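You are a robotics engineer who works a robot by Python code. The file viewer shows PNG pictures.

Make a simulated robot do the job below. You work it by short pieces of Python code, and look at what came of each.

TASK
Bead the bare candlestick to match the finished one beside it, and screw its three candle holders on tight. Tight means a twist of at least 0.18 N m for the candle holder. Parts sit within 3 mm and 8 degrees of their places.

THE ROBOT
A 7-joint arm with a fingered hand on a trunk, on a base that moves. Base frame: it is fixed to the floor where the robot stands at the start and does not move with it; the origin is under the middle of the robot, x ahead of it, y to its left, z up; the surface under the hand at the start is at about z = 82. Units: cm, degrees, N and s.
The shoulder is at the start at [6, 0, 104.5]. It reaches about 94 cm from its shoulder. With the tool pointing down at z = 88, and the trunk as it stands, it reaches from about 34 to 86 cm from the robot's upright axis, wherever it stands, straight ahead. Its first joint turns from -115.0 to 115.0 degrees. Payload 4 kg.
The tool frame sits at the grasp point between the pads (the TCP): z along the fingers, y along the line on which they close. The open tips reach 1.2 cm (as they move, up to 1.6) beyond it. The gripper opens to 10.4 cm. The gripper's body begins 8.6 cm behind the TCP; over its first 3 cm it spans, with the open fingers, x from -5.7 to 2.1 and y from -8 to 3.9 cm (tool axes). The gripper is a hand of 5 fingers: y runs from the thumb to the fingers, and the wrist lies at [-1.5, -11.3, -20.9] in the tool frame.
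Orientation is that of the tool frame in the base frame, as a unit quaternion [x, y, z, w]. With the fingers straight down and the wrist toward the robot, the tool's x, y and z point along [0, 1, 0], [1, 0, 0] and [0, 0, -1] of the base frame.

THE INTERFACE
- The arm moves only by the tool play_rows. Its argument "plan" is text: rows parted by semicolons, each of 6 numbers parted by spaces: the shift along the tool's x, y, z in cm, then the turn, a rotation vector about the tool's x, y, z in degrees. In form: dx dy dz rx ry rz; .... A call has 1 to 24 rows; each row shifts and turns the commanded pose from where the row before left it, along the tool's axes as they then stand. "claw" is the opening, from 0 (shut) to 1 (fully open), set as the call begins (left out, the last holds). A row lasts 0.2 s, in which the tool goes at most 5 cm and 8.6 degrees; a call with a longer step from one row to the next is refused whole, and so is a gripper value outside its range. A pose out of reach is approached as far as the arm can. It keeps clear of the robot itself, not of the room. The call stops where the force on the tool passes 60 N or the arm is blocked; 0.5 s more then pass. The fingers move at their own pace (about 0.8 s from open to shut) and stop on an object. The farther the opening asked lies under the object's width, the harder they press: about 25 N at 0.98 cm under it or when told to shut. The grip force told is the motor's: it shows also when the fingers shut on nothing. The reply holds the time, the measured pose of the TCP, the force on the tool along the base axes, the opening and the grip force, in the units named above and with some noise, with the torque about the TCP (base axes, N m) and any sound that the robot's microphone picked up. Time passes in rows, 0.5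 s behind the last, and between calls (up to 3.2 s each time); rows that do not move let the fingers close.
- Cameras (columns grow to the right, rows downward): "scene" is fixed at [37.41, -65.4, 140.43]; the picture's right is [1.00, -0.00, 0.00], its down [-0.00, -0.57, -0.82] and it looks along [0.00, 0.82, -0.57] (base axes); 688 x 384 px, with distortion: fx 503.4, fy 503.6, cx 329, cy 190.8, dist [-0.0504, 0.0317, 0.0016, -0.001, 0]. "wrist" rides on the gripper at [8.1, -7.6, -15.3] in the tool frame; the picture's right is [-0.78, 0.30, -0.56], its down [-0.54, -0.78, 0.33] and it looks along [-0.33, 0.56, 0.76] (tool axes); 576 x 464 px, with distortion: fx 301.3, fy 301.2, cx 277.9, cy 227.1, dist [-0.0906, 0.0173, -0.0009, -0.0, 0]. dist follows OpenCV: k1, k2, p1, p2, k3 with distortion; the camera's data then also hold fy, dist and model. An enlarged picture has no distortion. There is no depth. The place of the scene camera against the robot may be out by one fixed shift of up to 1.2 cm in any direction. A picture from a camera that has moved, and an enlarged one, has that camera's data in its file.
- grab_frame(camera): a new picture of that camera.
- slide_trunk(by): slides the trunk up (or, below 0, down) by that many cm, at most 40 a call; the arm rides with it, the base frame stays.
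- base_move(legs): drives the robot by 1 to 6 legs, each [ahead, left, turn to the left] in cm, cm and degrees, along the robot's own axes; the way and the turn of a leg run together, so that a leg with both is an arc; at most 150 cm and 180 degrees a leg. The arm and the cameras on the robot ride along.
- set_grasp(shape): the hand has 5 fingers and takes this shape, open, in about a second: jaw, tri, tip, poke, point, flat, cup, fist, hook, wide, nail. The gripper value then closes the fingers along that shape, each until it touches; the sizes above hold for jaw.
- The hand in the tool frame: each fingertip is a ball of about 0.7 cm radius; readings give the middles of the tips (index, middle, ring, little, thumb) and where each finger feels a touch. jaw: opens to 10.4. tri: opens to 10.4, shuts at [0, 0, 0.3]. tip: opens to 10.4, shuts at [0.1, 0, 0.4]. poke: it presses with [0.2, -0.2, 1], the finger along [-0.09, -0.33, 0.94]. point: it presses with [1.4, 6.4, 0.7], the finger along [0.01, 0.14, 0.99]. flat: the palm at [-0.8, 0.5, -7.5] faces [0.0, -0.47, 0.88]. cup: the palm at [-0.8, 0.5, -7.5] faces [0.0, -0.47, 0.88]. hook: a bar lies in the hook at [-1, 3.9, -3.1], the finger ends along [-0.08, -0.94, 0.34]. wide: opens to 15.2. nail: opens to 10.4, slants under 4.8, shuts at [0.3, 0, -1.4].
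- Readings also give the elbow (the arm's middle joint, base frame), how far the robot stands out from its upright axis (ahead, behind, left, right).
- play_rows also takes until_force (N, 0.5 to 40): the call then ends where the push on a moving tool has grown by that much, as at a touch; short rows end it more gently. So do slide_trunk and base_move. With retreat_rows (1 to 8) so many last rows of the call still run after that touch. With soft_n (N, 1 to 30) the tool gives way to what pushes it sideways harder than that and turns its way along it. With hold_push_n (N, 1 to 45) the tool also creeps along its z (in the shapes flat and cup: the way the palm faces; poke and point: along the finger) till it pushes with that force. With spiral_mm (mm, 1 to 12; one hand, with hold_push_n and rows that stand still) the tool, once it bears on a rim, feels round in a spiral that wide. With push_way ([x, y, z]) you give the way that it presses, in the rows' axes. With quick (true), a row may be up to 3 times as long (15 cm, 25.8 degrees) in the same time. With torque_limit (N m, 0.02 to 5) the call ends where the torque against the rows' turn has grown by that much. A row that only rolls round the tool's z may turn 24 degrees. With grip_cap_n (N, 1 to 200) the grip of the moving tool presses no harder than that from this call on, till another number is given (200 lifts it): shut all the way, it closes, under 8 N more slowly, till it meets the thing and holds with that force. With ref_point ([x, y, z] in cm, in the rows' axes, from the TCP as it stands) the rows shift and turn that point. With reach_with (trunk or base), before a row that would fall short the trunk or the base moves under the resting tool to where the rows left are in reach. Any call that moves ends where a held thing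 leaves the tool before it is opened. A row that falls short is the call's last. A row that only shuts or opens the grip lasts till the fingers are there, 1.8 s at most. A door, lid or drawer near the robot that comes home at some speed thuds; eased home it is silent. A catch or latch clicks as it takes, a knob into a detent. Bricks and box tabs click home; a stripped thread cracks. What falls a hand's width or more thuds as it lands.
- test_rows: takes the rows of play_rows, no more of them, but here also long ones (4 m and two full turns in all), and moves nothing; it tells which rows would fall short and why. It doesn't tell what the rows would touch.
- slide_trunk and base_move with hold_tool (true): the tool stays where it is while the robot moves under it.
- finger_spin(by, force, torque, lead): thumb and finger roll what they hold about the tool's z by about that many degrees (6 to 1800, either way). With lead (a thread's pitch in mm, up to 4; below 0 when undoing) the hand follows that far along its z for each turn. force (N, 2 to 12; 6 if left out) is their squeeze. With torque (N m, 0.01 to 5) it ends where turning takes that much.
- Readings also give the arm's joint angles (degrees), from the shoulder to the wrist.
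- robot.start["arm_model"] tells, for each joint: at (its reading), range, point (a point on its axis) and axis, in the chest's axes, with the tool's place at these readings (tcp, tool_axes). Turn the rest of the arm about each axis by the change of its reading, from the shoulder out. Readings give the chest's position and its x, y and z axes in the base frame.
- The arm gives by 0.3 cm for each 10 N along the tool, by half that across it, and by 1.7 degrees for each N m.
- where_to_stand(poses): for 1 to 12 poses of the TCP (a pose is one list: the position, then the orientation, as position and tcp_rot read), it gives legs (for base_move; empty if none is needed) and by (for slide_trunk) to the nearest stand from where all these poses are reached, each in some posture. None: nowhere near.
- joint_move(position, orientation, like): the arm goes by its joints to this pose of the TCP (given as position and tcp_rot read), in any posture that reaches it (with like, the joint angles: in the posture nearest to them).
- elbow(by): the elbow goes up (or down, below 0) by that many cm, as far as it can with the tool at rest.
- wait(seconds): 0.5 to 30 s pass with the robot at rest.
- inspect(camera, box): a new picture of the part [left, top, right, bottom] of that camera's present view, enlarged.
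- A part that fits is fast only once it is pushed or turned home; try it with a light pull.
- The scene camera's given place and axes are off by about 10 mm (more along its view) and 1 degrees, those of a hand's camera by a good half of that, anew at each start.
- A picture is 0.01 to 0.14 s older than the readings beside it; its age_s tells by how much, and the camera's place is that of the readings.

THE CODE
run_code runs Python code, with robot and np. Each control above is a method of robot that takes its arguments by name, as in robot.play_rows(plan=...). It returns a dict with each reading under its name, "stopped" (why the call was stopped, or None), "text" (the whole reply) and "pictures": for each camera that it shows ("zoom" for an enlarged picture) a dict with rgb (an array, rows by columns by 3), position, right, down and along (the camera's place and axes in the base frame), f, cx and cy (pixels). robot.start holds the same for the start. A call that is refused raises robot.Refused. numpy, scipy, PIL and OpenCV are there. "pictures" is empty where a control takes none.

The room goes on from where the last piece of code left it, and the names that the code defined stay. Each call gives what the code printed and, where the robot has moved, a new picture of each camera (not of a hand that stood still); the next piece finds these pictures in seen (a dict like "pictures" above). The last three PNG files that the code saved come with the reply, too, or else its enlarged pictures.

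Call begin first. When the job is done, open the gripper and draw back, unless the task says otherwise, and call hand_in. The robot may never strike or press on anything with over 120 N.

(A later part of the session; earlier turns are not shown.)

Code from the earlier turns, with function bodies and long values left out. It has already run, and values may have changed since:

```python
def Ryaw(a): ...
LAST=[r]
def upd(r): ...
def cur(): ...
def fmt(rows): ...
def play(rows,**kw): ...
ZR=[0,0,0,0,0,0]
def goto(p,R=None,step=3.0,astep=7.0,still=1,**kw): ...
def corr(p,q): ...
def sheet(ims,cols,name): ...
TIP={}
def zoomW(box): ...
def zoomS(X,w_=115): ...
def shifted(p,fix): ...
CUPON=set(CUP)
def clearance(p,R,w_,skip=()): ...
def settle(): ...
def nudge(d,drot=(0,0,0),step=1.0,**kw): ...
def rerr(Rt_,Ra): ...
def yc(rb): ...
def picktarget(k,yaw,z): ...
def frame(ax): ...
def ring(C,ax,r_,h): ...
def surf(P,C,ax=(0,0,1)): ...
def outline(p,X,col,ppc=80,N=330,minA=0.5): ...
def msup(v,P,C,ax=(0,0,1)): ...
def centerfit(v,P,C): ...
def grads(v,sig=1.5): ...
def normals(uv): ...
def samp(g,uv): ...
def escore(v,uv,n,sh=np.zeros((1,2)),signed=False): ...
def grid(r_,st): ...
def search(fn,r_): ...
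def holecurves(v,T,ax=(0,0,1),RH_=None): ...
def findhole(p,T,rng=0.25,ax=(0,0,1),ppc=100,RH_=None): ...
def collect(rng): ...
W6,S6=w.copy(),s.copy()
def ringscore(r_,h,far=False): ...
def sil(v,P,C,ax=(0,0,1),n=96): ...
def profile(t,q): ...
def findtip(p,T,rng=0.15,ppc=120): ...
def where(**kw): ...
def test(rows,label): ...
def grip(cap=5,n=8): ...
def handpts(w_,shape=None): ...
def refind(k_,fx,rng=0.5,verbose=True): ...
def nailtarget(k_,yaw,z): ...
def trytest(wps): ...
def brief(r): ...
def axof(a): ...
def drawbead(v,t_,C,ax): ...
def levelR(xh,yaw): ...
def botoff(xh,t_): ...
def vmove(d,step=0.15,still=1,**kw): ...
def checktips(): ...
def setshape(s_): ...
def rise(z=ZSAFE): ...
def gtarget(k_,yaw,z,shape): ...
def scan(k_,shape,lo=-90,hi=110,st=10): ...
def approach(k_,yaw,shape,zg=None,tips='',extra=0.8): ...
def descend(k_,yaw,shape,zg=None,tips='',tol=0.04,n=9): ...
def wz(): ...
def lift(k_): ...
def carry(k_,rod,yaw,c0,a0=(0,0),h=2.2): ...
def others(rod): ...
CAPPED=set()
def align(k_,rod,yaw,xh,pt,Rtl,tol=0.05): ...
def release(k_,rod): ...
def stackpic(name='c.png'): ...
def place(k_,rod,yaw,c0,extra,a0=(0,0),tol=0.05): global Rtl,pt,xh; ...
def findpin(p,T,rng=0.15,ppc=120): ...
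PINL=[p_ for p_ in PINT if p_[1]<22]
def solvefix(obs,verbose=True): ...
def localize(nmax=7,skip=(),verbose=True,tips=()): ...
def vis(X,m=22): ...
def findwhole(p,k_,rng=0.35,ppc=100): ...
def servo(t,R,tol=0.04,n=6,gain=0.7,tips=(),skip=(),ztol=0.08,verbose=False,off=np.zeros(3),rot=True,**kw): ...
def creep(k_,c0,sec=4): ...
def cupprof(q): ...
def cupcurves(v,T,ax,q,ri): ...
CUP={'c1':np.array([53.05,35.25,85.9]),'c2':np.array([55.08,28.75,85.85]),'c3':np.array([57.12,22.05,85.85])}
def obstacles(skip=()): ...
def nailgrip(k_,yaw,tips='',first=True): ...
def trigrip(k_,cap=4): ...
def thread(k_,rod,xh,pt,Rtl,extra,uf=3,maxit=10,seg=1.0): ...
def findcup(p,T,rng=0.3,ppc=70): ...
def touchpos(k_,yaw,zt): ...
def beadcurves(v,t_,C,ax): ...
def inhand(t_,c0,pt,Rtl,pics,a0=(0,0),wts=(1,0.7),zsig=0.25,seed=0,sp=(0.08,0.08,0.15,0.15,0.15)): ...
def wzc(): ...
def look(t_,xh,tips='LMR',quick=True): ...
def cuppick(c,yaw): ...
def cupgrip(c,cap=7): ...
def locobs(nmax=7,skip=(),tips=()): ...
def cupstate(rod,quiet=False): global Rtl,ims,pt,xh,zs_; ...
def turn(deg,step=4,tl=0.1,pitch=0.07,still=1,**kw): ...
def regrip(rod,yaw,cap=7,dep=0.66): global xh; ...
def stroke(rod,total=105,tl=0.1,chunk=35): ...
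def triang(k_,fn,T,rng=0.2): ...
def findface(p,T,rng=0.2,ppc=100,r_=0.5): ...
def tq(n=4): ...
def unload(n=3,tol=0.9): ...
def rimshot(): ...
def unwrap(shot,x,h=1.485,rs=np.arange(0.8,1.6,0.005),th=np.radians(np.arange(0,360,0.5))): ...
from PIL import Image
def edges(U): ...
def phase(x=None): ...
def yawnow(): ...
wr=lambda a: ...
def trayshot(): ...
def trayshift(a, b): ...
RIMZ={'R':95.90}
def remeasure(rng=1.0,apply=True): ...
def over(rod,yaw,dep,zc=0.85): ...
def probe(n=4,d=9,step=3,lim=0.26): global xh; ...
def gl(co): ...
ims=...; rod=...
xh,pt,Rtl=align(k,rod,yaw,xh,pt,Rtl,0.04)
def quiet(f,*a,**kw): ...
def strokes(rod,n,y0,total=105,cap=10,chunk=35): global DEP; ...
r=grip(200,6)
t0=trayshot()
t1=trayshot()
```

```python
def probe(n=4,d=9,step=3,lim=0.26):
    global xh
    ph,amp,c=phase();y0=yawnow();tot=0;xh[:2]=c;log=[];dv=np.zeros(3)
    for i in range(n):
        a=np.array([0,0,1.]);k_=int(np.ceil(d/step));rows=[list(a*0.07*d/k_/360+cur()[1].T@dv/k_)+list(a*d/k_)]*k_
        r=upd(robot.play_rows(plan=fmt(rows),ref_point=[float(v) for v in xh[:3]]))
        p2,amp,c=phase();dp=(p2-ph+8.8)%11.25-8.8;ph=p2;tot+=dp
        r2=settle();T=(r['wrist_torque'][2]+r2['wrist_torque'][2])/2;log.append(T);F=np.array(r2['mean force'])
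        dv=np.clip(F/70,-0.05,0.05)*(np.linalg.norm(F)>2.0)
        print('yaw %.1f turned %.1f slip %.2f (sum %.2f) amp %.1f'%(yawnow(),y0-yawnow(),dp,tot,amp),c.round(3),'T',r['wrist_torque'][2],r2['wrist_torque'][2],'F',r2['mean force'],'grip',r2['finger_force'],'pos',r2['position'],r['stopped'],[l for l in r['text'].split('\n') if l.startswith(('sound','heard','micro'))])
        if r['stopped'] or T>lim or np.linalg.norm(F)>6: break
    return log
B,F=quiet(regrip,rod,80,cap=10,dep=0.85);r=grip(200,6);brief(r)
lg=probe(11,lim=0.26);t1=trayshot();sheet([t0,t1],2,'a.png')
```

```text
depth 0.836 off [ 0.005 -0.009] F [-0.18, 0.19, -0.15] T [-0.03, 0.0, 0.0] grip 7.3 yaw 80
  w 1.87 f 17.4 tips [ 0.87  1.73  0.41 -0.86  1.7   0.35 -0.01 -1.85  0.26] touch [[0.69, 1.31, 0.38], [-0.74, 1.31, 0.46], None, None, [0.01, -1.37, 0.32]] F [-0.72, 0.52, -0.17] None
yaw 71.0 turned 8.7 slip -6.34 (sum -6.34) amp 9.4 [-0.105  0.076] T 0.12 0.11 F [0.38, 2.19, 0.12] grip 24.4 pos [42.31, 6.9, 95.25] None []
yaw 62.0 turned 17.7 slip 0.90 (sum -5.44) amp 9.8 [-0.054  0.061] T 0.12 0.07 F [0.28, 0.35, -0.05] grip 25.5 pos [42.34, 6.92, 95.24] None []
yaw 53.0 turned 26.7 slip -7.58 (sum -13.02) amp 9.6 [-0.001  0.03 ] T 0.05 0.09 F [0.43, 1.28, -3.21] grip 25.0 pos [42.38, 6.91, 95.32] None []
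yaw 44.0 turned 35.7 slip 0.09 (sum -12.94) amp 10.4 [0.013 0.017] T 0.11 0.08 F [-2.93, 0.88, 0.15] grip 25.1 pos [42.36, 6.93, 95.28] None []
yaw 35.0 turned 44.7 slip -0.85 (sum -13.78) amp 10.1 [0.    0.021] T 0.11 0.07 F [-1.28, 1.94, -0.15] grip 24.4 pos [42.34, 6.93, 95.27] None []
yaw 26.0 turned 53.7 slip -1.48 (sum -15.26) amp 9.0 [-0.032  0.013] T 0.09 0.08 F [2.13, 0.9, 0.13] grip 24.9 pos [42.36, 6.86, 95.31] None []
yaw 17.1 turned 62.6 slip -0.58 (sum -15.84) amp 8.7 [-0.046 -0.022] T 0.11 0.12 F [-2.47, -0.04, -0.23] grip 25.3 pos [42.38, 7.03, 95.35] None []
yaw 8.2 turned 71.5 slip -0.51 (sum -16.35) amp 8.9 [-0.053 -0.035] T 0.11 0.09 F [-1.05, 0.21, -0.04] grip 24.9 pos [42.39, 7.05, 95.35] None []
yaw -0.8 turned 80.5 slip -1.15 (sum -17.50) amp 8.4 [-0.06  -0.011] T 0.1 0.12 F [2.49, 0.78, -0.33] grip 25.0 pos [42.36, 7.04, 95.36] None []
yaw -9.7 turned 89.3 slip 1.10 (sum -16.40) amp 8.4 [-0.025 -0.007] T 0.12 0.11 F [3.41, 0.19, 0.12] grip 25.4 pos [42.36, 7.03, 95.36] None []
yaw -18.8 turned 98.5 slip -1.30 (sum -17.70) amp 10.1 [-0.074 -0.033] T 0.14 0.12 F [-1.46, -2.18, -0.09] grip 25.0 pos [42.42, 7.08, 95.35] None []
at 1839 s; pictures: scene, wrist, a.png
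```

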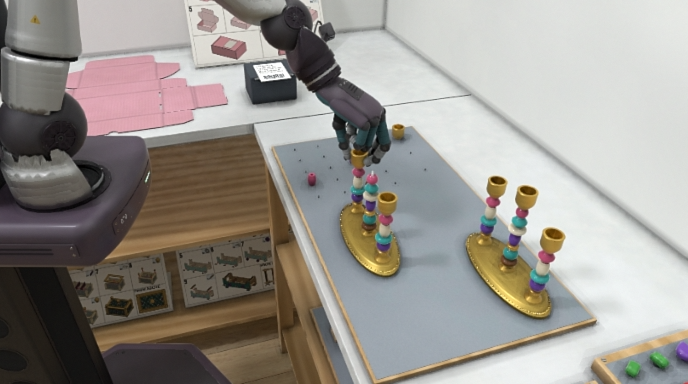

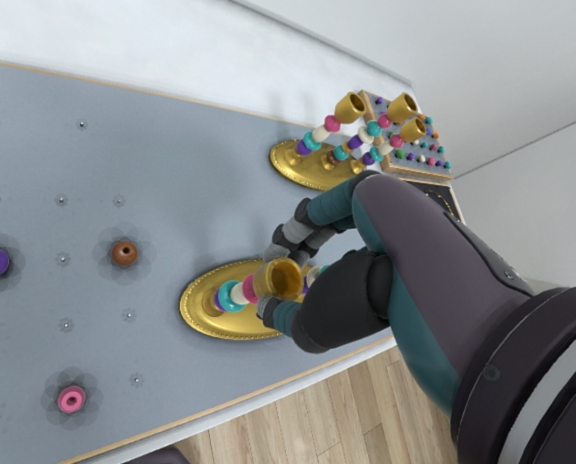

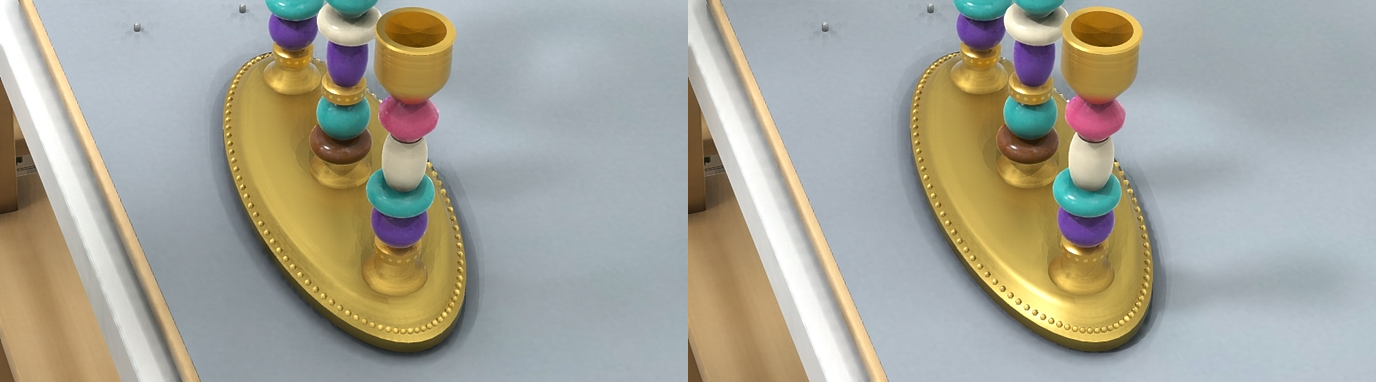

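```python
B,F=quiet(regrip,rod,80,cap=10,dep=0.87);r=grip(200,8);brief(r)
lg=probe(11,lim=0.26);t1=trayshot();sheet([t0,t1],2,'a.png')
```

```text
depth 0.840 off [-0.026 -0.008] F [-0.74, 2.36, 1.23] T [0.06, 0.0, 0.01] grip 9.5 yaw 80
  w 1.58 f 25.2 tips [ 0.95  1.44  0.53 -0.71  1.64  0.34  0.   -1.85  0.29] touch [[0.83, 1.23, 0.55], [-0.5, 1.16, 0.4], None, None, [0.01, -1.47, 0.3]] F [0.79, 2.54, 0.52] None
yaw 71.2 turned 8.3 slip -5.75 (sum -5.75) amp 8.1 [-0.042  0.003] T 0.13 0.14 F [0.09, 3.63, 1.71] grip 25.5 pos [42.53, 6.98, 95.1] None []
yaw 62.0 turned 17.6 slip 2.09 (sum -3.66) amp 9.8 [ 0.013 -0.011] T 0.13 0.13 F [2.57, 2.7, 1.42] grip 25.3 pos [42.55, 6.97, 95.11] None []
yaw 53.3 turned 26.3 slip 0.29 (sum -3.37) amp 9.6 [ 0.035 -0.017] T 0.16 0.12 F [2.87, 2.45, -0.04] grip 25.3 pos [42.55, 6.96, 95.12] None []
yaw 43.9 turned 35.6 slip -5.76 (sum -9.13) amp 9.7 [ 0.091 -0.02 ] T 0.12 0.08 F [2.34, 2.91, 0.08] grip 25.4 pos [42.38, 6.91, 95.17] None []
yaw 35.2 turned 44.3 slip -6.58 (sum -15.71) amp 9.9 [-0.04  -0.014] T 0.16 0.14 F [-0.97, 2.54, 2.08] grip 25.4 pos [42.37, 7.01, 95.11] None []
yaw 26.0 turned 53.6 slip -5.15 (sum -20.85) amp 3.1 [ 0.065 -0.045] T 0.19 0.19 F [-0.27, 1.39, -0.28] grip 25.2 pos [42.32, 7.03, 95.1] None []
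yaw 17.2 turned 62.3 slip 0.55 (sum -20.30) amp 8.6 [-0.053 -0.041] T 0.24 0.22 F [-0.43, -0.89, -0.42] grip 25.6 pos [42.36, 6.99, 95.25] None []
yaw 8.3 turned 71.2 slip -8.19 (sum -28.49) amp 8.7 [ 0.004 -0.035] T 0.21 0.22 F [2.06, -2.39, -0.77] grip 25.3 pos [42.35, 6.96, 95.25] None []
yaw -0.8 turned 80.4 slip -0.49 (sum -28.98) amp 9.0 [ 0.018 -0.05 ] T 0.26 0.22 F [0.28, -0.9, -0.91] grip 25.2 pos [42.36, 7.04, 95.21] None []
yaw -9.7 turned 89.2 slip -0.73 (sum -29.71) amp 8.8 [ 0.001 -0.017] T 0.22 0.22 F [3.54, -2.45, 0.04] grip 24.9 pos [42.32, 7.06, 95.22] None []
yaw -18.6 turned 98.1 slip -1.67 (sum -31.38) amp 8.8 [-0.019 -0.019] T 0.27 0.29 F [1.32, -1.0, 0.02] grip 24.9 pos [42.34, 7.07, 95.21] None []
at 1868 s; pictures: scene, wrist, a.png
```

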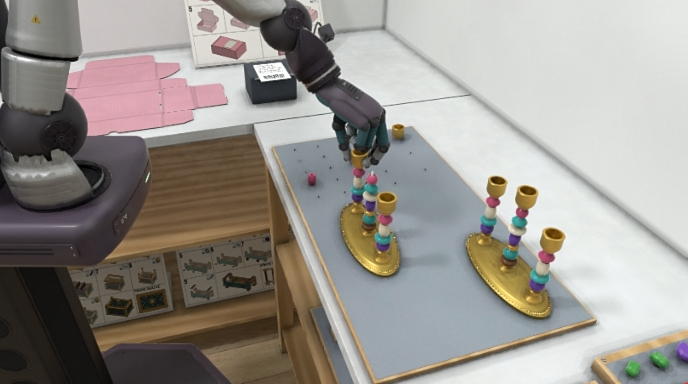

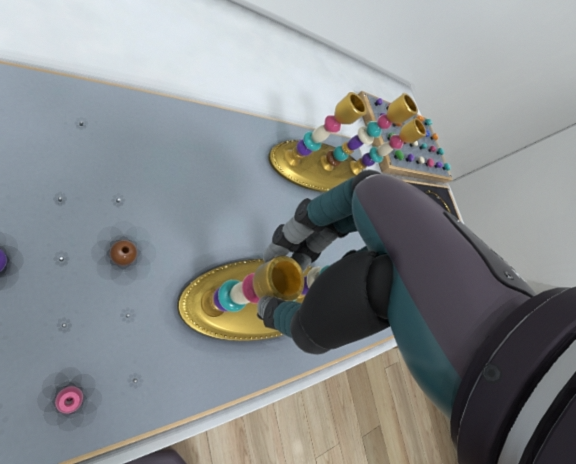

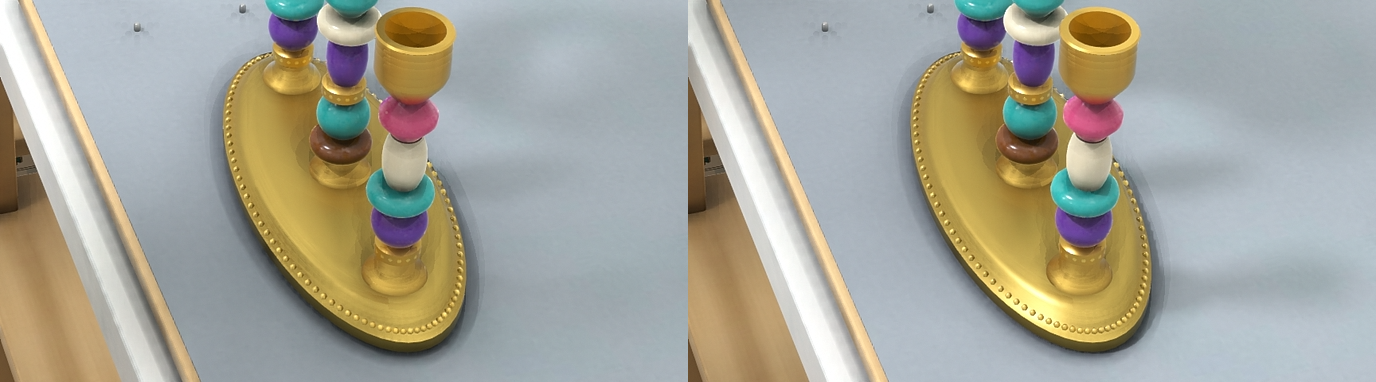

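```python
m=tq(3);lg=probe(1,d=6);m=tq(3)
r=play([ZR]*4,claw=3.7/10.4);brief(r);rise(102.5);CAPPED.add('L');RIMZ['L']=95.91
goto([44.5,-3,102.5],50,step=2,astep=6)
remeasure(0.4)
for y_ in range(140,-100,-15):
    C=TIP['M']+[0,0,-0.95+1.485];tg=C-Ryaw(y_)@[0,0.07,0.9]
    print(y_,clearance(tg,y_,3.7,('rodM',)),clearance(tg,y_,2.3,('rodM',)))
```

```text
Tmean [ 0.    -0.013  0.233] sd 0.029 F [ 0.64 -0.85 -0.08] grip 24.7 yaw -18.6
yaw -24.5 turned 5.9 slip -1.00 (sum -1.00) amp 8.2 [-0.001 -0.038] T 0.22 0.23 F [-0.66, 1.18, 0.18] grip 25.5 pos [42.35, 7.05, 95.21] None []
   Tmean [-0.01  -0.023  0.237] sd 0.033 F [-0.24  2.2  -0.09] grip 25.1 yaw -24.5
  w 3.71 f 0.0 tips [ 0.91  2.56  0.42 -0.94  2.73  0.45 -0.03 -2.64  0.27] touch None F [0.14, 0.54, -0.27] None
  fix [-0.075  0.008  0.07 ] [0.047 0.007 0.055] xpink:0.008 xbrown:0.005 xpurple:0.006 pin4:0.011 pin5:0.006 pin1:0.010 c1:0.002
   L [42.473  6.912 95.91 ] moved [0.013 0.024] total [0.879 0.49 ] 4.61 1.58
   M [44.083  0.503 96.343] moved [-0.064  0.002] total [0.56 0.4 ] 4.27 1.73
   rot -2.87 resid [-0.     0.001  0.    -0.001]
140 (1.9, 'capL') (2.1, 'capL')
125 (1.5, 'capL') (1.9, 'capL')
110 (1.6, 'capL') (1.9, 'capL')
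95 (1.5, 'capL') (1.9, 'capL')
80 (1.6, 'capL') (1.9, 'capL')
65 (2.0, 'capL') (2.2, 'capL')
50 (2.7, 'capL') (2.8, 'capL')
35 (3.3, 'capL') (3.3, 'capL')
20 (3.9, 'capL') (3.7, 'capL')
5 (3.8, 'capR') (3.6, 'capR')
-10 (3.1, 'capR') (3.2, 'capR')
-25 (2.5, 'capR') (2.7, 'capR')
-40 (1.9, 'capR') (2.1, 'capR')
-55 (1.6, 'capR') (1.9, 'capR')
-70 (1.6, 'capR') (1.9, 'capR')
-85 (1.5, 'capR') (1.9, 'capR')
at 1880 s; pictures: scene, wrist, 5936_zoom.png, 5937_zoom.png, 5938_zoom.png
```

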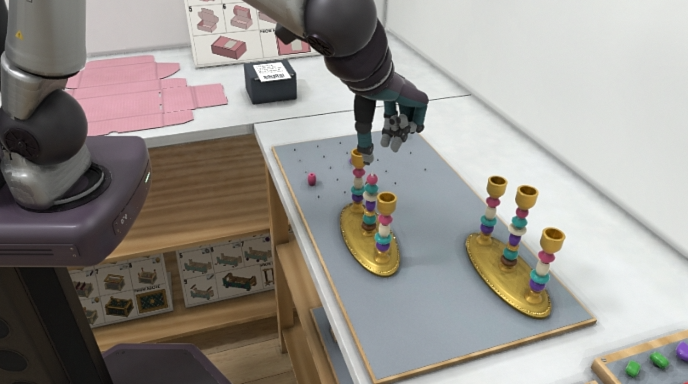

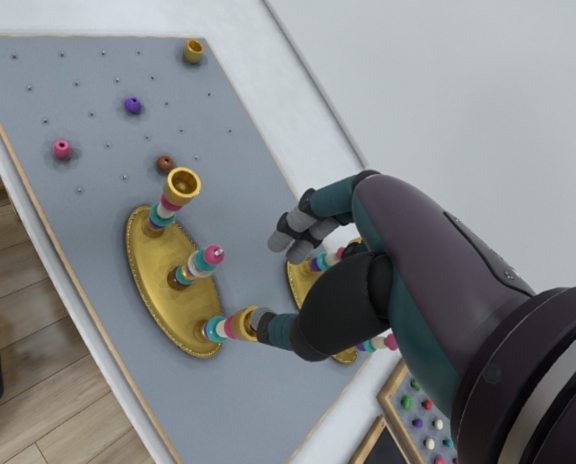

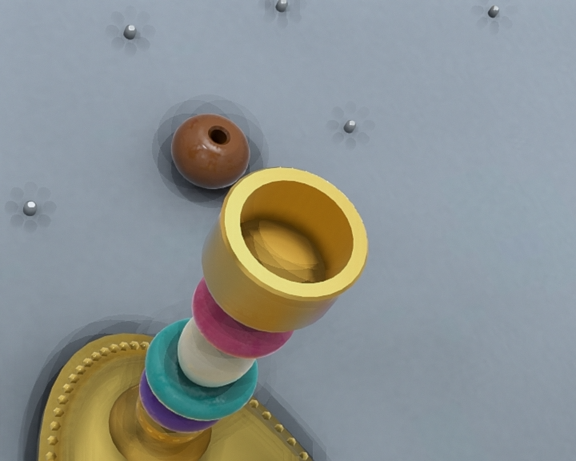

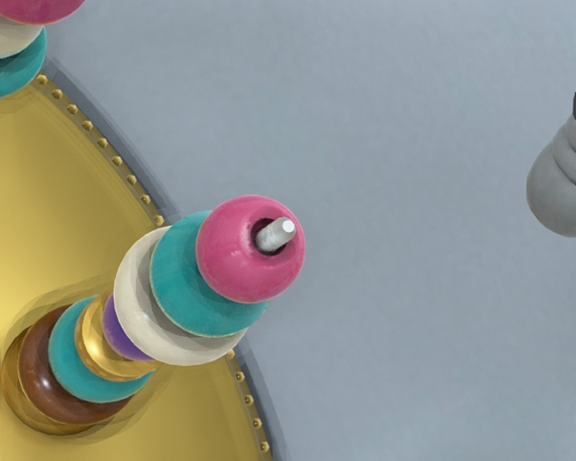

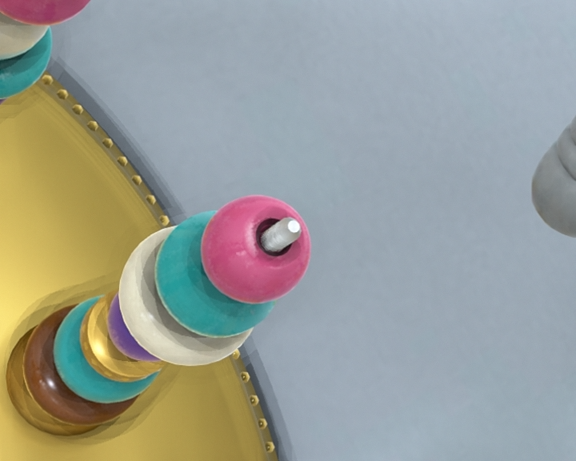

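```python
over('L',65,0.87,zc=0.95)
r=grip(10,5);r=grip(200,8);brief(r);xh=np.r_[0,0.1,0.95,0,0];cupstate(rod);t0=trayshot()
lg=probe(6,lim=0.265);m=tq(3);t1=trayshot();sheet([t0,t1],2,'a.png')
```

```text
clear [(2.9, 'stM'), (3.2, 'stM'), (3.7, 'stM'), (5.0, 'rodM')]
  fix [-0.075  0.048  0.006] [0.106 0.003 0.046] tipM:0.004 xpink:0.013 xbrown:0.008 xpurple:0.000 pin4:0.018 pin5:0.006 pin1:0.007
  err [ 0.146  0.157 -0.021] [ 0.1  -0.03 -0.07] F [ 0.09  0.14 -0.26] n 7
  err [ 0.042 -0.008 -0.058] [ 0.09 -0.01 -0.08] F [-0.2   0.05  0.13] n 7
  fix [-0.142 -0.05  -0.081] [0.06  0.053 0.076] tipM:0.004 xpink:0.012 xbrown:0.008 xpurple:0.001 pin4:0.018 pin5:0.005 pin1:0.009
  err [ 0.106  0.06  -0.137] [ 0.11 -0.01 -0.07] F [ 0.14 -0.1   0.08] n 7
  err [ 0.105 -0.003  0.04 ] [ 0.09 -0.04 -0.08] F [ 0.11 -0.02  0.02] n 7
  err [-0.001 -0.023 -0.105] [ 0.1  -0.03 -0.08] F [0.24 0.06 0.38] n 7
  w 1.66 f 25.4 tips [ 0.96  1.62  0.39 -0.93  1.59  0.37  0.04 -1.81  0.3 ] touch [[0.79, 1.15, 0.38], [-0.67, 1.29, 0.41], None, None, [0.04, -1.47, 0.28]] F [0.29, 0.76, -0.04] None
  in hand: centre [-0.006  0.016  1.017] tilt deg [-0.2 -0.1] score 9.86
  bottom [42.462  6.902 92.959] axis [ 0.2 -0.1] [7]
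  depth 0.859 off [-0.011 -0.01 ] F [0.61, 0.35, -0.01] T [0.03, 0.02, 0.01] grip 24.9 yaw 65
yaw 56.2 turned 8.8 slip -8.39 (sum -8.39) amp 9.6 [-0.113  0.013] T 0.12 0.18 F [-2.17, 1.45, 2.34] grip 24.9 pos [42.41, 6.99, 95.49] None []
yaw 47.2 turned 17.7 slip -2.07 (sum -10.46) amp 1.6 [-0.034  0.023] T 0.23 0.27 F [-1.7, 1.83, 0.2] grip 24.4 pos [42.33, 7.06, 95.48] None []
yaw 38.4 turned 26.5 slip 1.65 (sum -8.81) amp 8.5 [-0.17 -0.03] T 0.22 0.17 F [-0.53, 2.07, 1.41] grip 25.3 pos [42.61, 7.13, 95.59] None []
yaw 29.6 turned 35.3 slip -3.06 (sum -11.87) amp 4.3 [-0.072 -0.028] T 0.21 0.21 F [-1.31, 1.42, -0.54] grip 25.5 pos [42.4, 7.09, 95.41] None []
yaw 20.5 turned 44.4 slip -4.00 (sum -15.87) amp 3.0 [-0.009  0.047] T 0.2 0.26 F [-0.54, -0.75, 0.11] grip 24.8 pos [42.53, 7.21, 95.52] None []
yaw 10.7 turned 54.2 slip -5.58 (sum -21.45) amp 1.6 [-0.023  0.016] T -0.03 0.05 F [3.55, 2.33, 1.91] grip 25.0 pos [42.6, 7.24, 95.61] None []
   Tmean [0.003 0.    0.04 ] sd 0.008 F [4.08 0.47 0.86] grip 24.4 yaw 10.7
at 1904 s; pictures: scene, wrist, a.png
```

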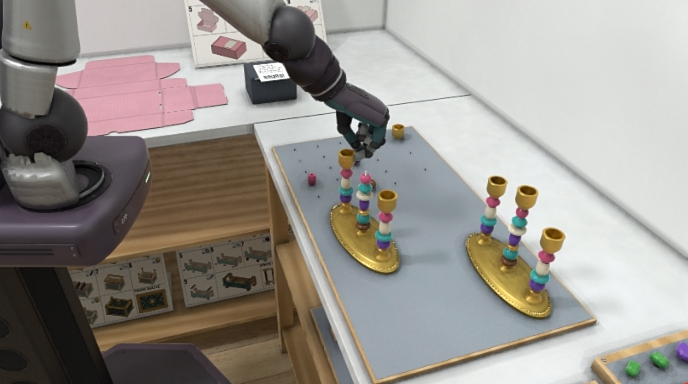

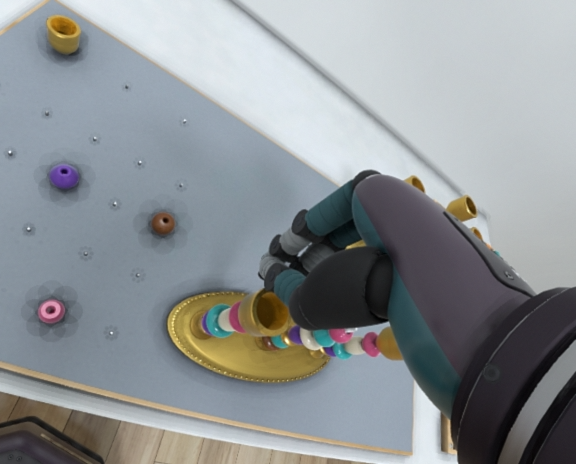

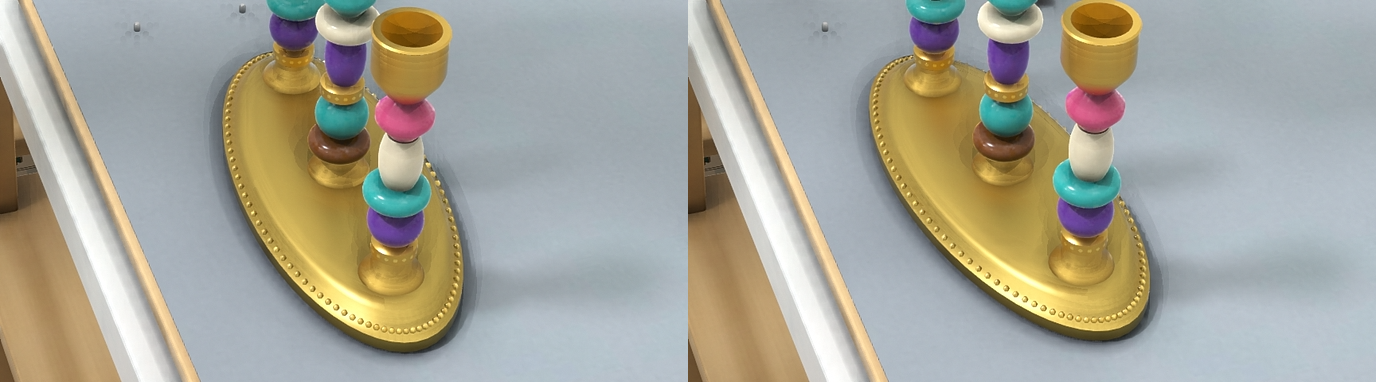

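```python
r=settle();print(r['text'])
a=zoomS(np.array([42,4,92.]),130)['rgb'];b=zoomW([200,220,380,365])['rgb']
Image.fromarray(a).save('a.png');Image.fromarray(b).save('b.png')
```

```text
clock: 1905.0
position: [42.58, 7.03, 95.61]
tcp_rot: [0.638, 0.77, 0.001, -0.001]
force: [4.0, -0.1, 1.0]
mean force: [4.33, 0.21, 0.86]
wrist_torque: [0.0, -0.01, 0.06]
width: 0.0
finger_force: 24.8
shape: tri
fingertips: [[0.77, 1.02, 0.65], [-0.97, -0.73, -0.1], [-2.56, -0.38, -6.45], [-3.75, -0.44, -7.04], [0.95, 0.32, -0.11]]
touch: [-, [-0.77, -1.09, -0.02], -, -, -]
joint angles: [-27.3, 15.1, -24.7, 115.1, 35.5, 16.8, -36.4]
elbow: [4.14, 4.22, 138.45]
trunk travel left (down, up): [-62.6, 36.4]
robot x, y, heading: [-9.78, 0.1, 0.1]
stands out: [57.0, 27.6, 27.6, 27.6]
chest position: [-9.69, -0.01, 104.52]
chest axes: [[1.0, 0.0, -0.0015], [0.0, 1.0, -0.0009], [0.0015, 0.0009, 1.0]]
at 1905 s; pictures: scene, wrist, a.png, b.png
```

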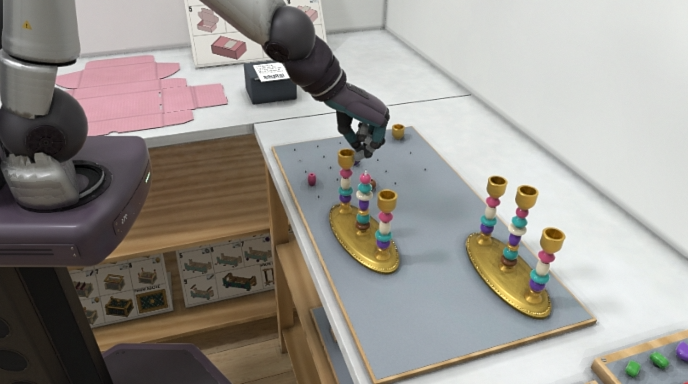

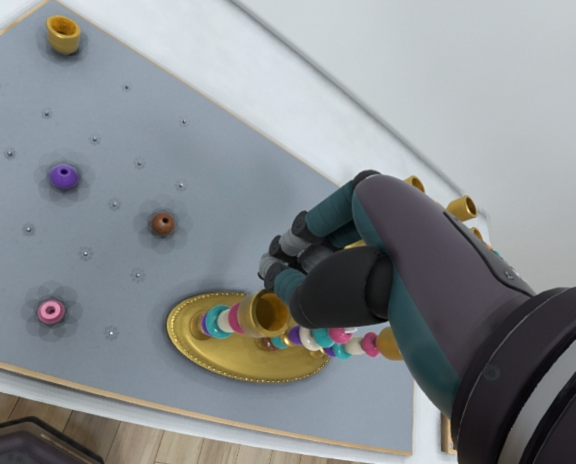

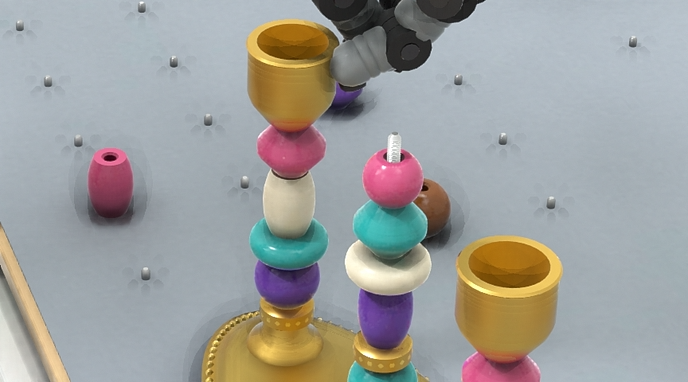

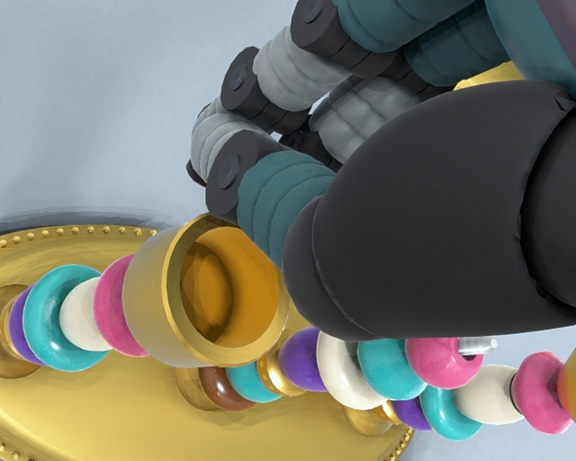

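```python
r=vmove([0.45,0.1,0.1],step=0.08,still=3);brief(r)
if np.linalg.norm(r['mean force'])<1.5:
    r=vmove([0.2,0.05,1.5],step=0.25,until_force=3,still=2);brief(r)
    if not r['stopped']:
        rise(102.5);r=play([ZR]*4,claw=3.7/10.4,grip_cap_n=8);brief(r)
        goto([45,-1,103.5],50,step=2,astep=6)
```

```text
STOPPED: stopped in row 1: the held thing left the tool; the commanded pose is now the measured one
  w 0.0 f 24.8 tips [ 1.    0.89  0.6  -1.03 -0.73 -0.19  0.93  0.28  0.  ] touch [None, [-0.64, -1.16, 0.1], None, None, None] F [3.9, 0.7, -0.9] stopped in row 1: the held thing left the tool; the commanded pose is now the measured one
Traceback (most recent call last):
  File "code139", line 2, in <module>
    if np.linalg.norm(r['mean force'])<1.5:
                      ~^^^^^^^^^^^^^^
KeyError: 'mean force'
at 1906 s; pictures: scene, wrist
```

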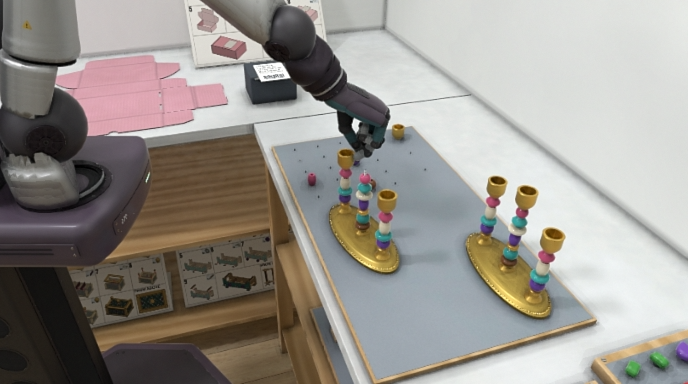

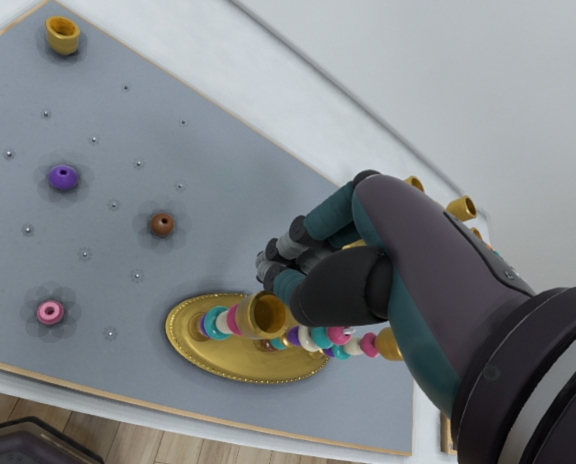

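```python
for i in range(4):
    r=vmove([0.35,0.08,0.05],step=0.1,still=1);r=settle();brief(r)
    if np.linalg.norm(r['mean force'])<1.0: break
if np.linalg.norm(r['mean force'])<1.5:
    r=vmove([0.3,0.05,1.5],step=0.25,until_force=3,still=2);brief(r)
    if not r['stopped']:
        rise(102.5);r=play([ZR]*4,claw=3.7/10.4,grip_cap_n=8);brief(r)
        goto([44,-1,103.5],50,step=2,astep=6)
```

```text
w 0.0 f 25.5 tips [ 1.11  0.89  0.59 -0.95 -0.99 -0.32  0.93  0.19 -0.07] touch [None, [-0.65, -1.41, 0.03], None, None, None] F [1.93, -0.79, -0.95] None
  w 0.0 f 25.3 tips [ 0.84  0.23  0.43 -1.1  -1.03 -0.29  0.02  0.92 -0.28] touch None F [0.32, -0.11, -0.2] None
  w 0.0 f 25.2 tips [ 0.92  0.1   0.22 -1.1  -1.03 -0.29  0.09  0.92 -0.33] touch None F [-0.03, 0.34, 0.08] None
  w 3.5 f 0.0 tips [ 0.88  2.48  0.41 -0.99  2.53  0.39 -0.06 -2.61  0.33] touch None F [-0.09, -0.01, -0.19] None
at 1918 s; pictures: scene, wrist
```

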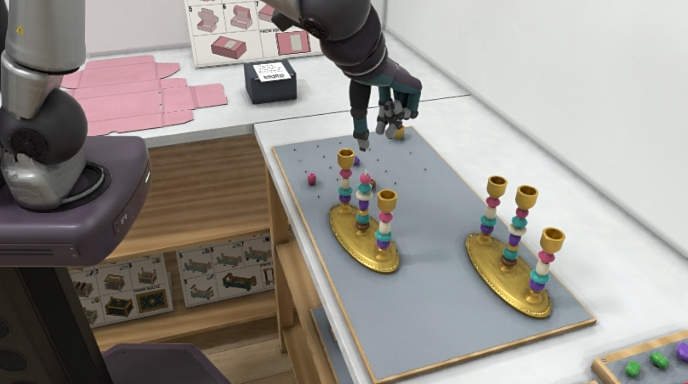

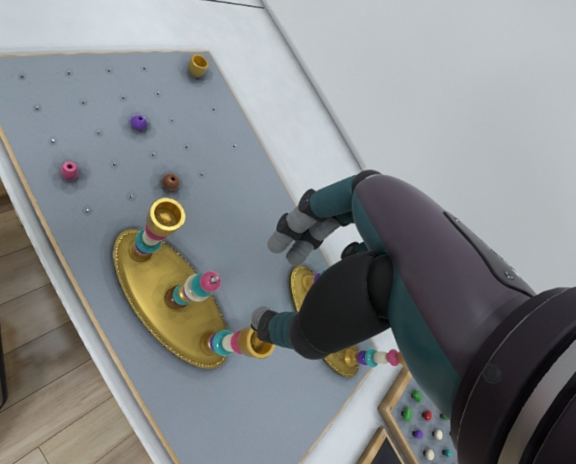

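```python
sc=corr(robot.grab_frame(camera='scene')['pictures']['scene'],S6)
g={}
for k_,uv,z_ in (('L',(346,153),95.9),('M',(365.5,172),96.34),('R',(387.5,195),95.9)):
    zz=zoomS(np.r_[TIP[k_][:2],z_],60)
    d_=(np.array(sc['right'])*(uv[0]-sc['cx'])/sc['f']+np.array(sc['down'])*(uv[1]-sc['cy'])/sc['f']+np.array(sc['along']));g[k_]=sc['position']+d_*(z_-sc['position'][2])/d_[2];print(k_,g[k_])
    TIP[k_][:2]=g[k_][:2]
goto([43.5,-3.5,103.5],50);remeasure(0.65);print(TIP)
```

```text
L [40.254  6.602 95.9  ]
M [43.006  0.124 96.34 ]
R [45.843 -5.355 95.9  ]
  fix [ 0.016 -0.088  0.016] [ 0.113 -0.102 -0.027] xpink:0.009 xbrown:0.005 xpurple:0.005 pin4:0.015 pin5:0.005 pin1:0.007 c1:0.004
   L [40.252  6.705 95.91 ] moved [-0.002  0.103] total [-1.343  0.283] 5.02 1.71
   M [43.032  0.712 96.343] moved [0.026 0.588] total [-0.491  0.61 ] 4.17 1.7
   R [45.809 -5.268 95.9  ] moved [-0.034  0.088] total [0.355 0.952] 2.74 1.33
   rot 7.92 resid [ 0.003 -0.006  0.002 -0.005 -0.005  0.011]
{'L': array([40.249,  6.711, 93.817]), 'M': array([43.03 ,  0.717, 96.343]), 'R': array([45.814, -5.278, 93.807])}
at 1918 s; pictures: scene, wrist, 6050_zoom.png, 6051_zoom.png, 6052_zoom.png
```

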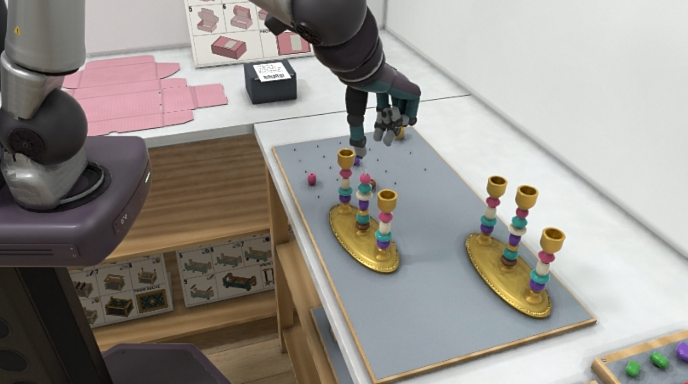

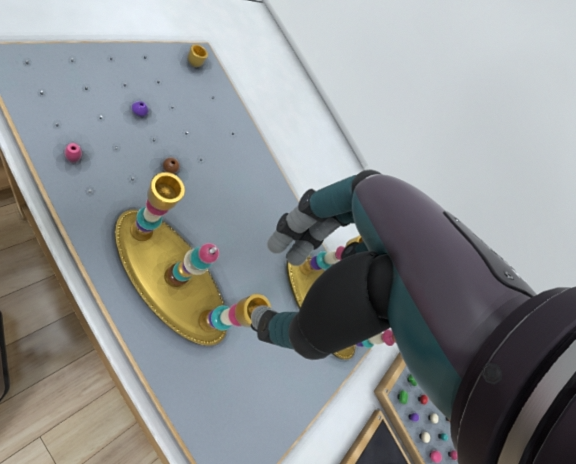

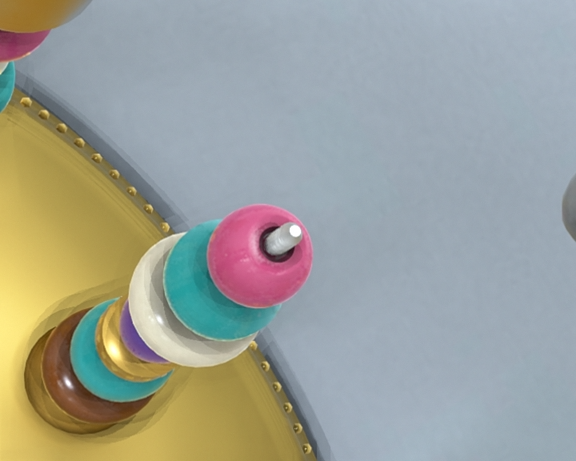

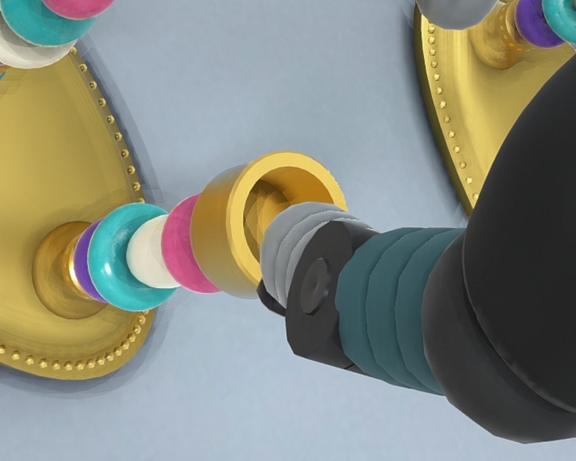

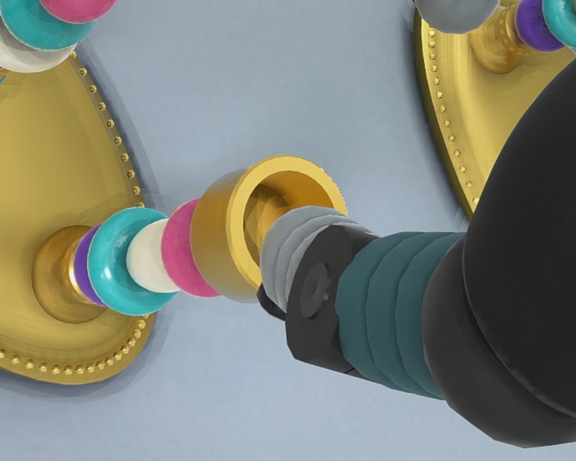

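```python
for y_ in range(110,-70,-15):
    C=TIP['M']+[0,0,-0.9+1.485];tg=C-Ryaw(y_)@[0,0.07,0.8]
    print(y_,clearance(tg,y_,3.7,('rodM',)),clearance(tg,y_,2.3,('rodM',)))
ZSAFE=103.5
k='c1';print(CUP[k]);print(trytest([(picktarget(k,30,103.5),30),(picktarget(k,30,85.2),30)]))
print([clearance(picktarget(k,y_,85.2),y_,3.8,(k,)) for y_ in (10,30,50)]);print(PINL)
```

```text
110 (1.5, 'capL') (1.9, 'capL')
95 (1.5, 'capL') (1.8, 'capL')
80 (1.8, 'capL') (2.1, 'capL')
65 (2.5, 'capL') (2.6, 'capL')
50 (3.1, 'capL') (3.1, 'capL')
35 (3.7, 'capL') (3.6, 'capL')
20 (3.9, 'capR') (3.8, 'capR')
5 (3.3, 'capR') (3.3, 'capR')
-10 (2.7, 'capR') (2.8, 'capR')
-25 (2.0, 'capR') (2.2, 'capR')
-40 (1.6, 'capR') (1.9, 'capR')
-55 (1.5, 'capR') (1.9, 'capR')
[53.143 35.491 85.812]
every row is in reach
fingertips at the last pose, as now bent (base frame): [[54.9, 37.5, 84.9], [55.8, 35.9, 84.9], [53.8, 32.9, 90.8], [54.3, 31.9, 91.4], [50.9, 34.1, 85.0]]
[(4.5, 'pin'), (4.8, 'pin'), (5.0, 'pin')]
[array([32.878, 21.261, 83.197]), array([39.209, 18.377, 83.202]), array([44.191, 19.893, 83.207]), array([49.167, 21.413, 83.224]), array([35.582, 12.441, 83.232]), array([40.553, 13.966, 83.204]), array([50.509, 17.007, 83.225])]
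at 1918 s; pictures: scene, wrist
```

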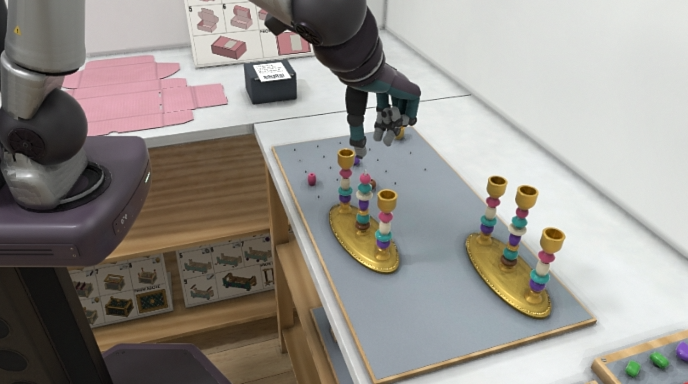

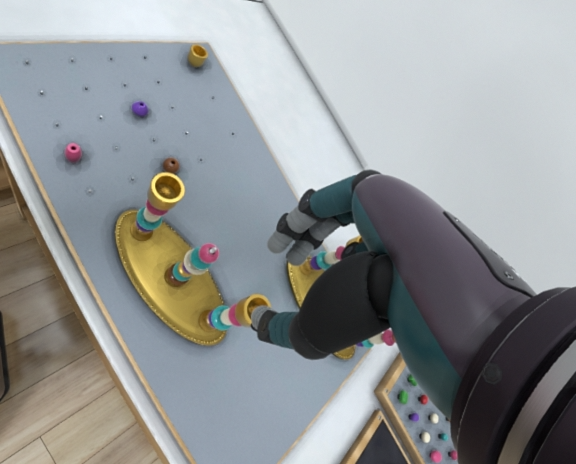

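```python
o=cuppick(k,30);print(o is not None,LAST[0]['joint angles'],LAST[0]['position'])
Image.fromarray(wzc()['rgb']).save('a.png')
```

```text
clearance [(4.8, 'pin'), (5.6, 'pin'), (6.8, 'pin')]
  fix [ 0.003 -0.004  0.002] [-0. -0.  0.] c1:0.000
  err [-0.315 -0.189 -0.001] [-0.42  0.2  -0.29] F [0.14 0.14 0.1 ] n 1
  err [ 0.103 -0.079 -0.171] [-0.36  0.02 -0.16] F [ 0.12  0.31 -0.04] n 1
  err [-0.039  0.052  0.045] [-0.39  0.05 -0.19] F [0.12 0.11 0.17] n 1
  fix [ 0.051 -0.066  0.049] [0.001 0.001 0.   ] c1:0.000
  err [-0.086  0.043 -0.074] [-0.4   0.12 -0.21] F [-0.32  0.22  0.03] n 1
  err [ 0.036 -0.058 -0.089] [-0.38  0.14 -0.18] F [ 0.36 -0.4  -0.21] n 1
  err [0.019 0.055 0.055] [-0.34  0.19 -0.09] F [-0.22  0.24 -0.12] n 1
  err [ 0.036  0.057 -0.056] [-0.37  0.22 -0.18] F [ 0.19 -0.04  0.05] n 1
  err [-0.052 -0.012  0.092] [-0.39  0.07 -0.17] F [ 0.4  -0.01 -0.1 ] n 1
  err [-0.017 -0.014 -0.044] [-0.35  0.14 -0.15] F [-0.03 -0.08 -0.04] n 1
True [-42.1, 51.9, -19.1, 75.5, 38.1, 19.8, -27.1] [53.0, 35.44, 85.34]
at 1935 s; pictures: scene, wrist, a.png
```

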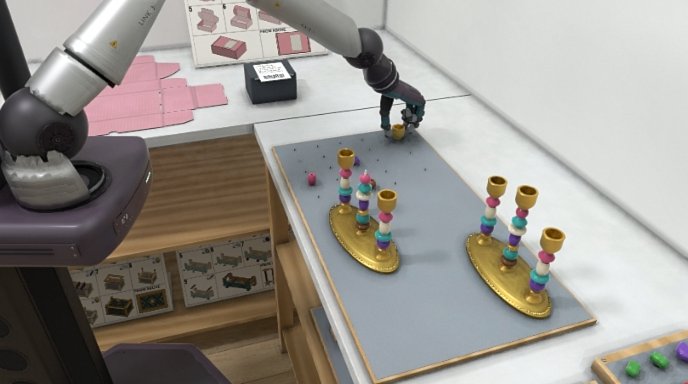

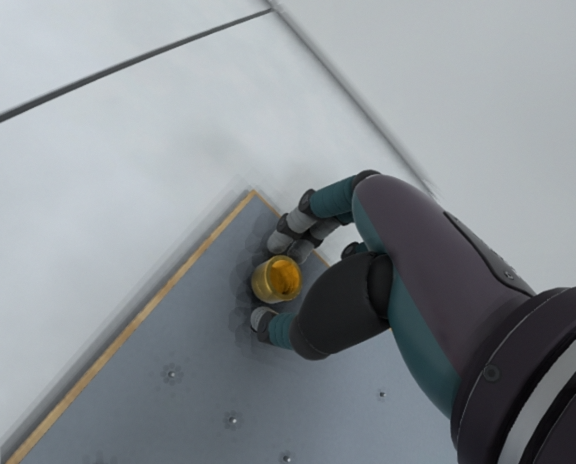

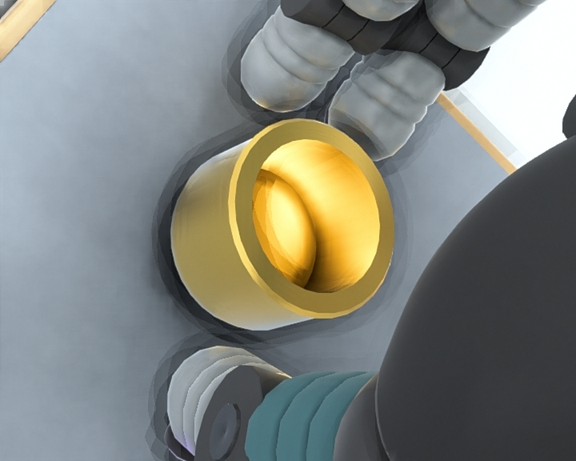

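```python
ok=cupgrip(k);print(ok)
if ok:
    CUPON.discard(k);ok=lift(k);print(ok);brief(LAST[0]);print(LAST[0]['position'])
if ok:
    rod='M';xh,ims,pt,Rtl,zw,zs_=carry(k,rod,50,np.array([0,0.0,0.8]),h=3.0);sheet(ims,2,'a.png')
```

```text
w 2.01 f 6.4 tips [ 0.84  1.61  0.39 -0.88  1.67  0.42  0.   -1.89  0.31] touch [[0.63, 1.27, 0.37], [-0.72, 1.27, 0.35], None, None, [-0.02, -1.32, 0.33]] F [-0.01, 0.24, -0.03] None
  w 1.99 f 6.7 tips [ 0.84  1.61  0.39 -0.93  1.81  0.38  0.   -1.89  0.31] touch [[0.67, 1.17, 0.38], [-0.72, 1.27, 0.41], None, None, [-0.04, -1.29, 0.34]] F [-0.04, 0.14, -0.29] None
  w 1.98 f 7.4 tips [ 0.84  1.61  0.39 -0.9   1.67  0.39  0.   -1.89  0.31] touch [[0.74, 1.14, 0.44], [-0.65, 1.23, 0.37], None, None, [0.02, -1.32, 0.34]] F [0.15, 0.0, -0.52] None
True
True
  w 1.91 f 6.8 tips [ 0.84  1.61  0.39 -0.9   1.67  0.39  0.   -1.89  0.31] touch [[0.75, 1.21, 0.44], [-0.69, 1.18, 0.43], None, None, [-0.04, -1.33, 0.31]] F [0.2, -0.7, -0.7] None
[53.06, 35.35, 101.35]
  w 1.97 f 6.9 tips [ 0.84  1.61  0.39 -0.9   1.67  0.39  0.   -1.89  0.31] touch [[0.68, 1.17, 0.43], [-0.76, 1.3, 0.41], None, None, [-0.02, -1.27, 0.31]] F [-0.04, -0.03, -0.47] None
  in hand: centre [-0.034  0.038  0.932] tilt deg [0.7 0.2] score 10.33
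  bottom [43.138  0.591 99.2  ] axis [-0.2  0.3] [7]
at 1949 s; pictures: scene, wrist, b.png, a.png
```

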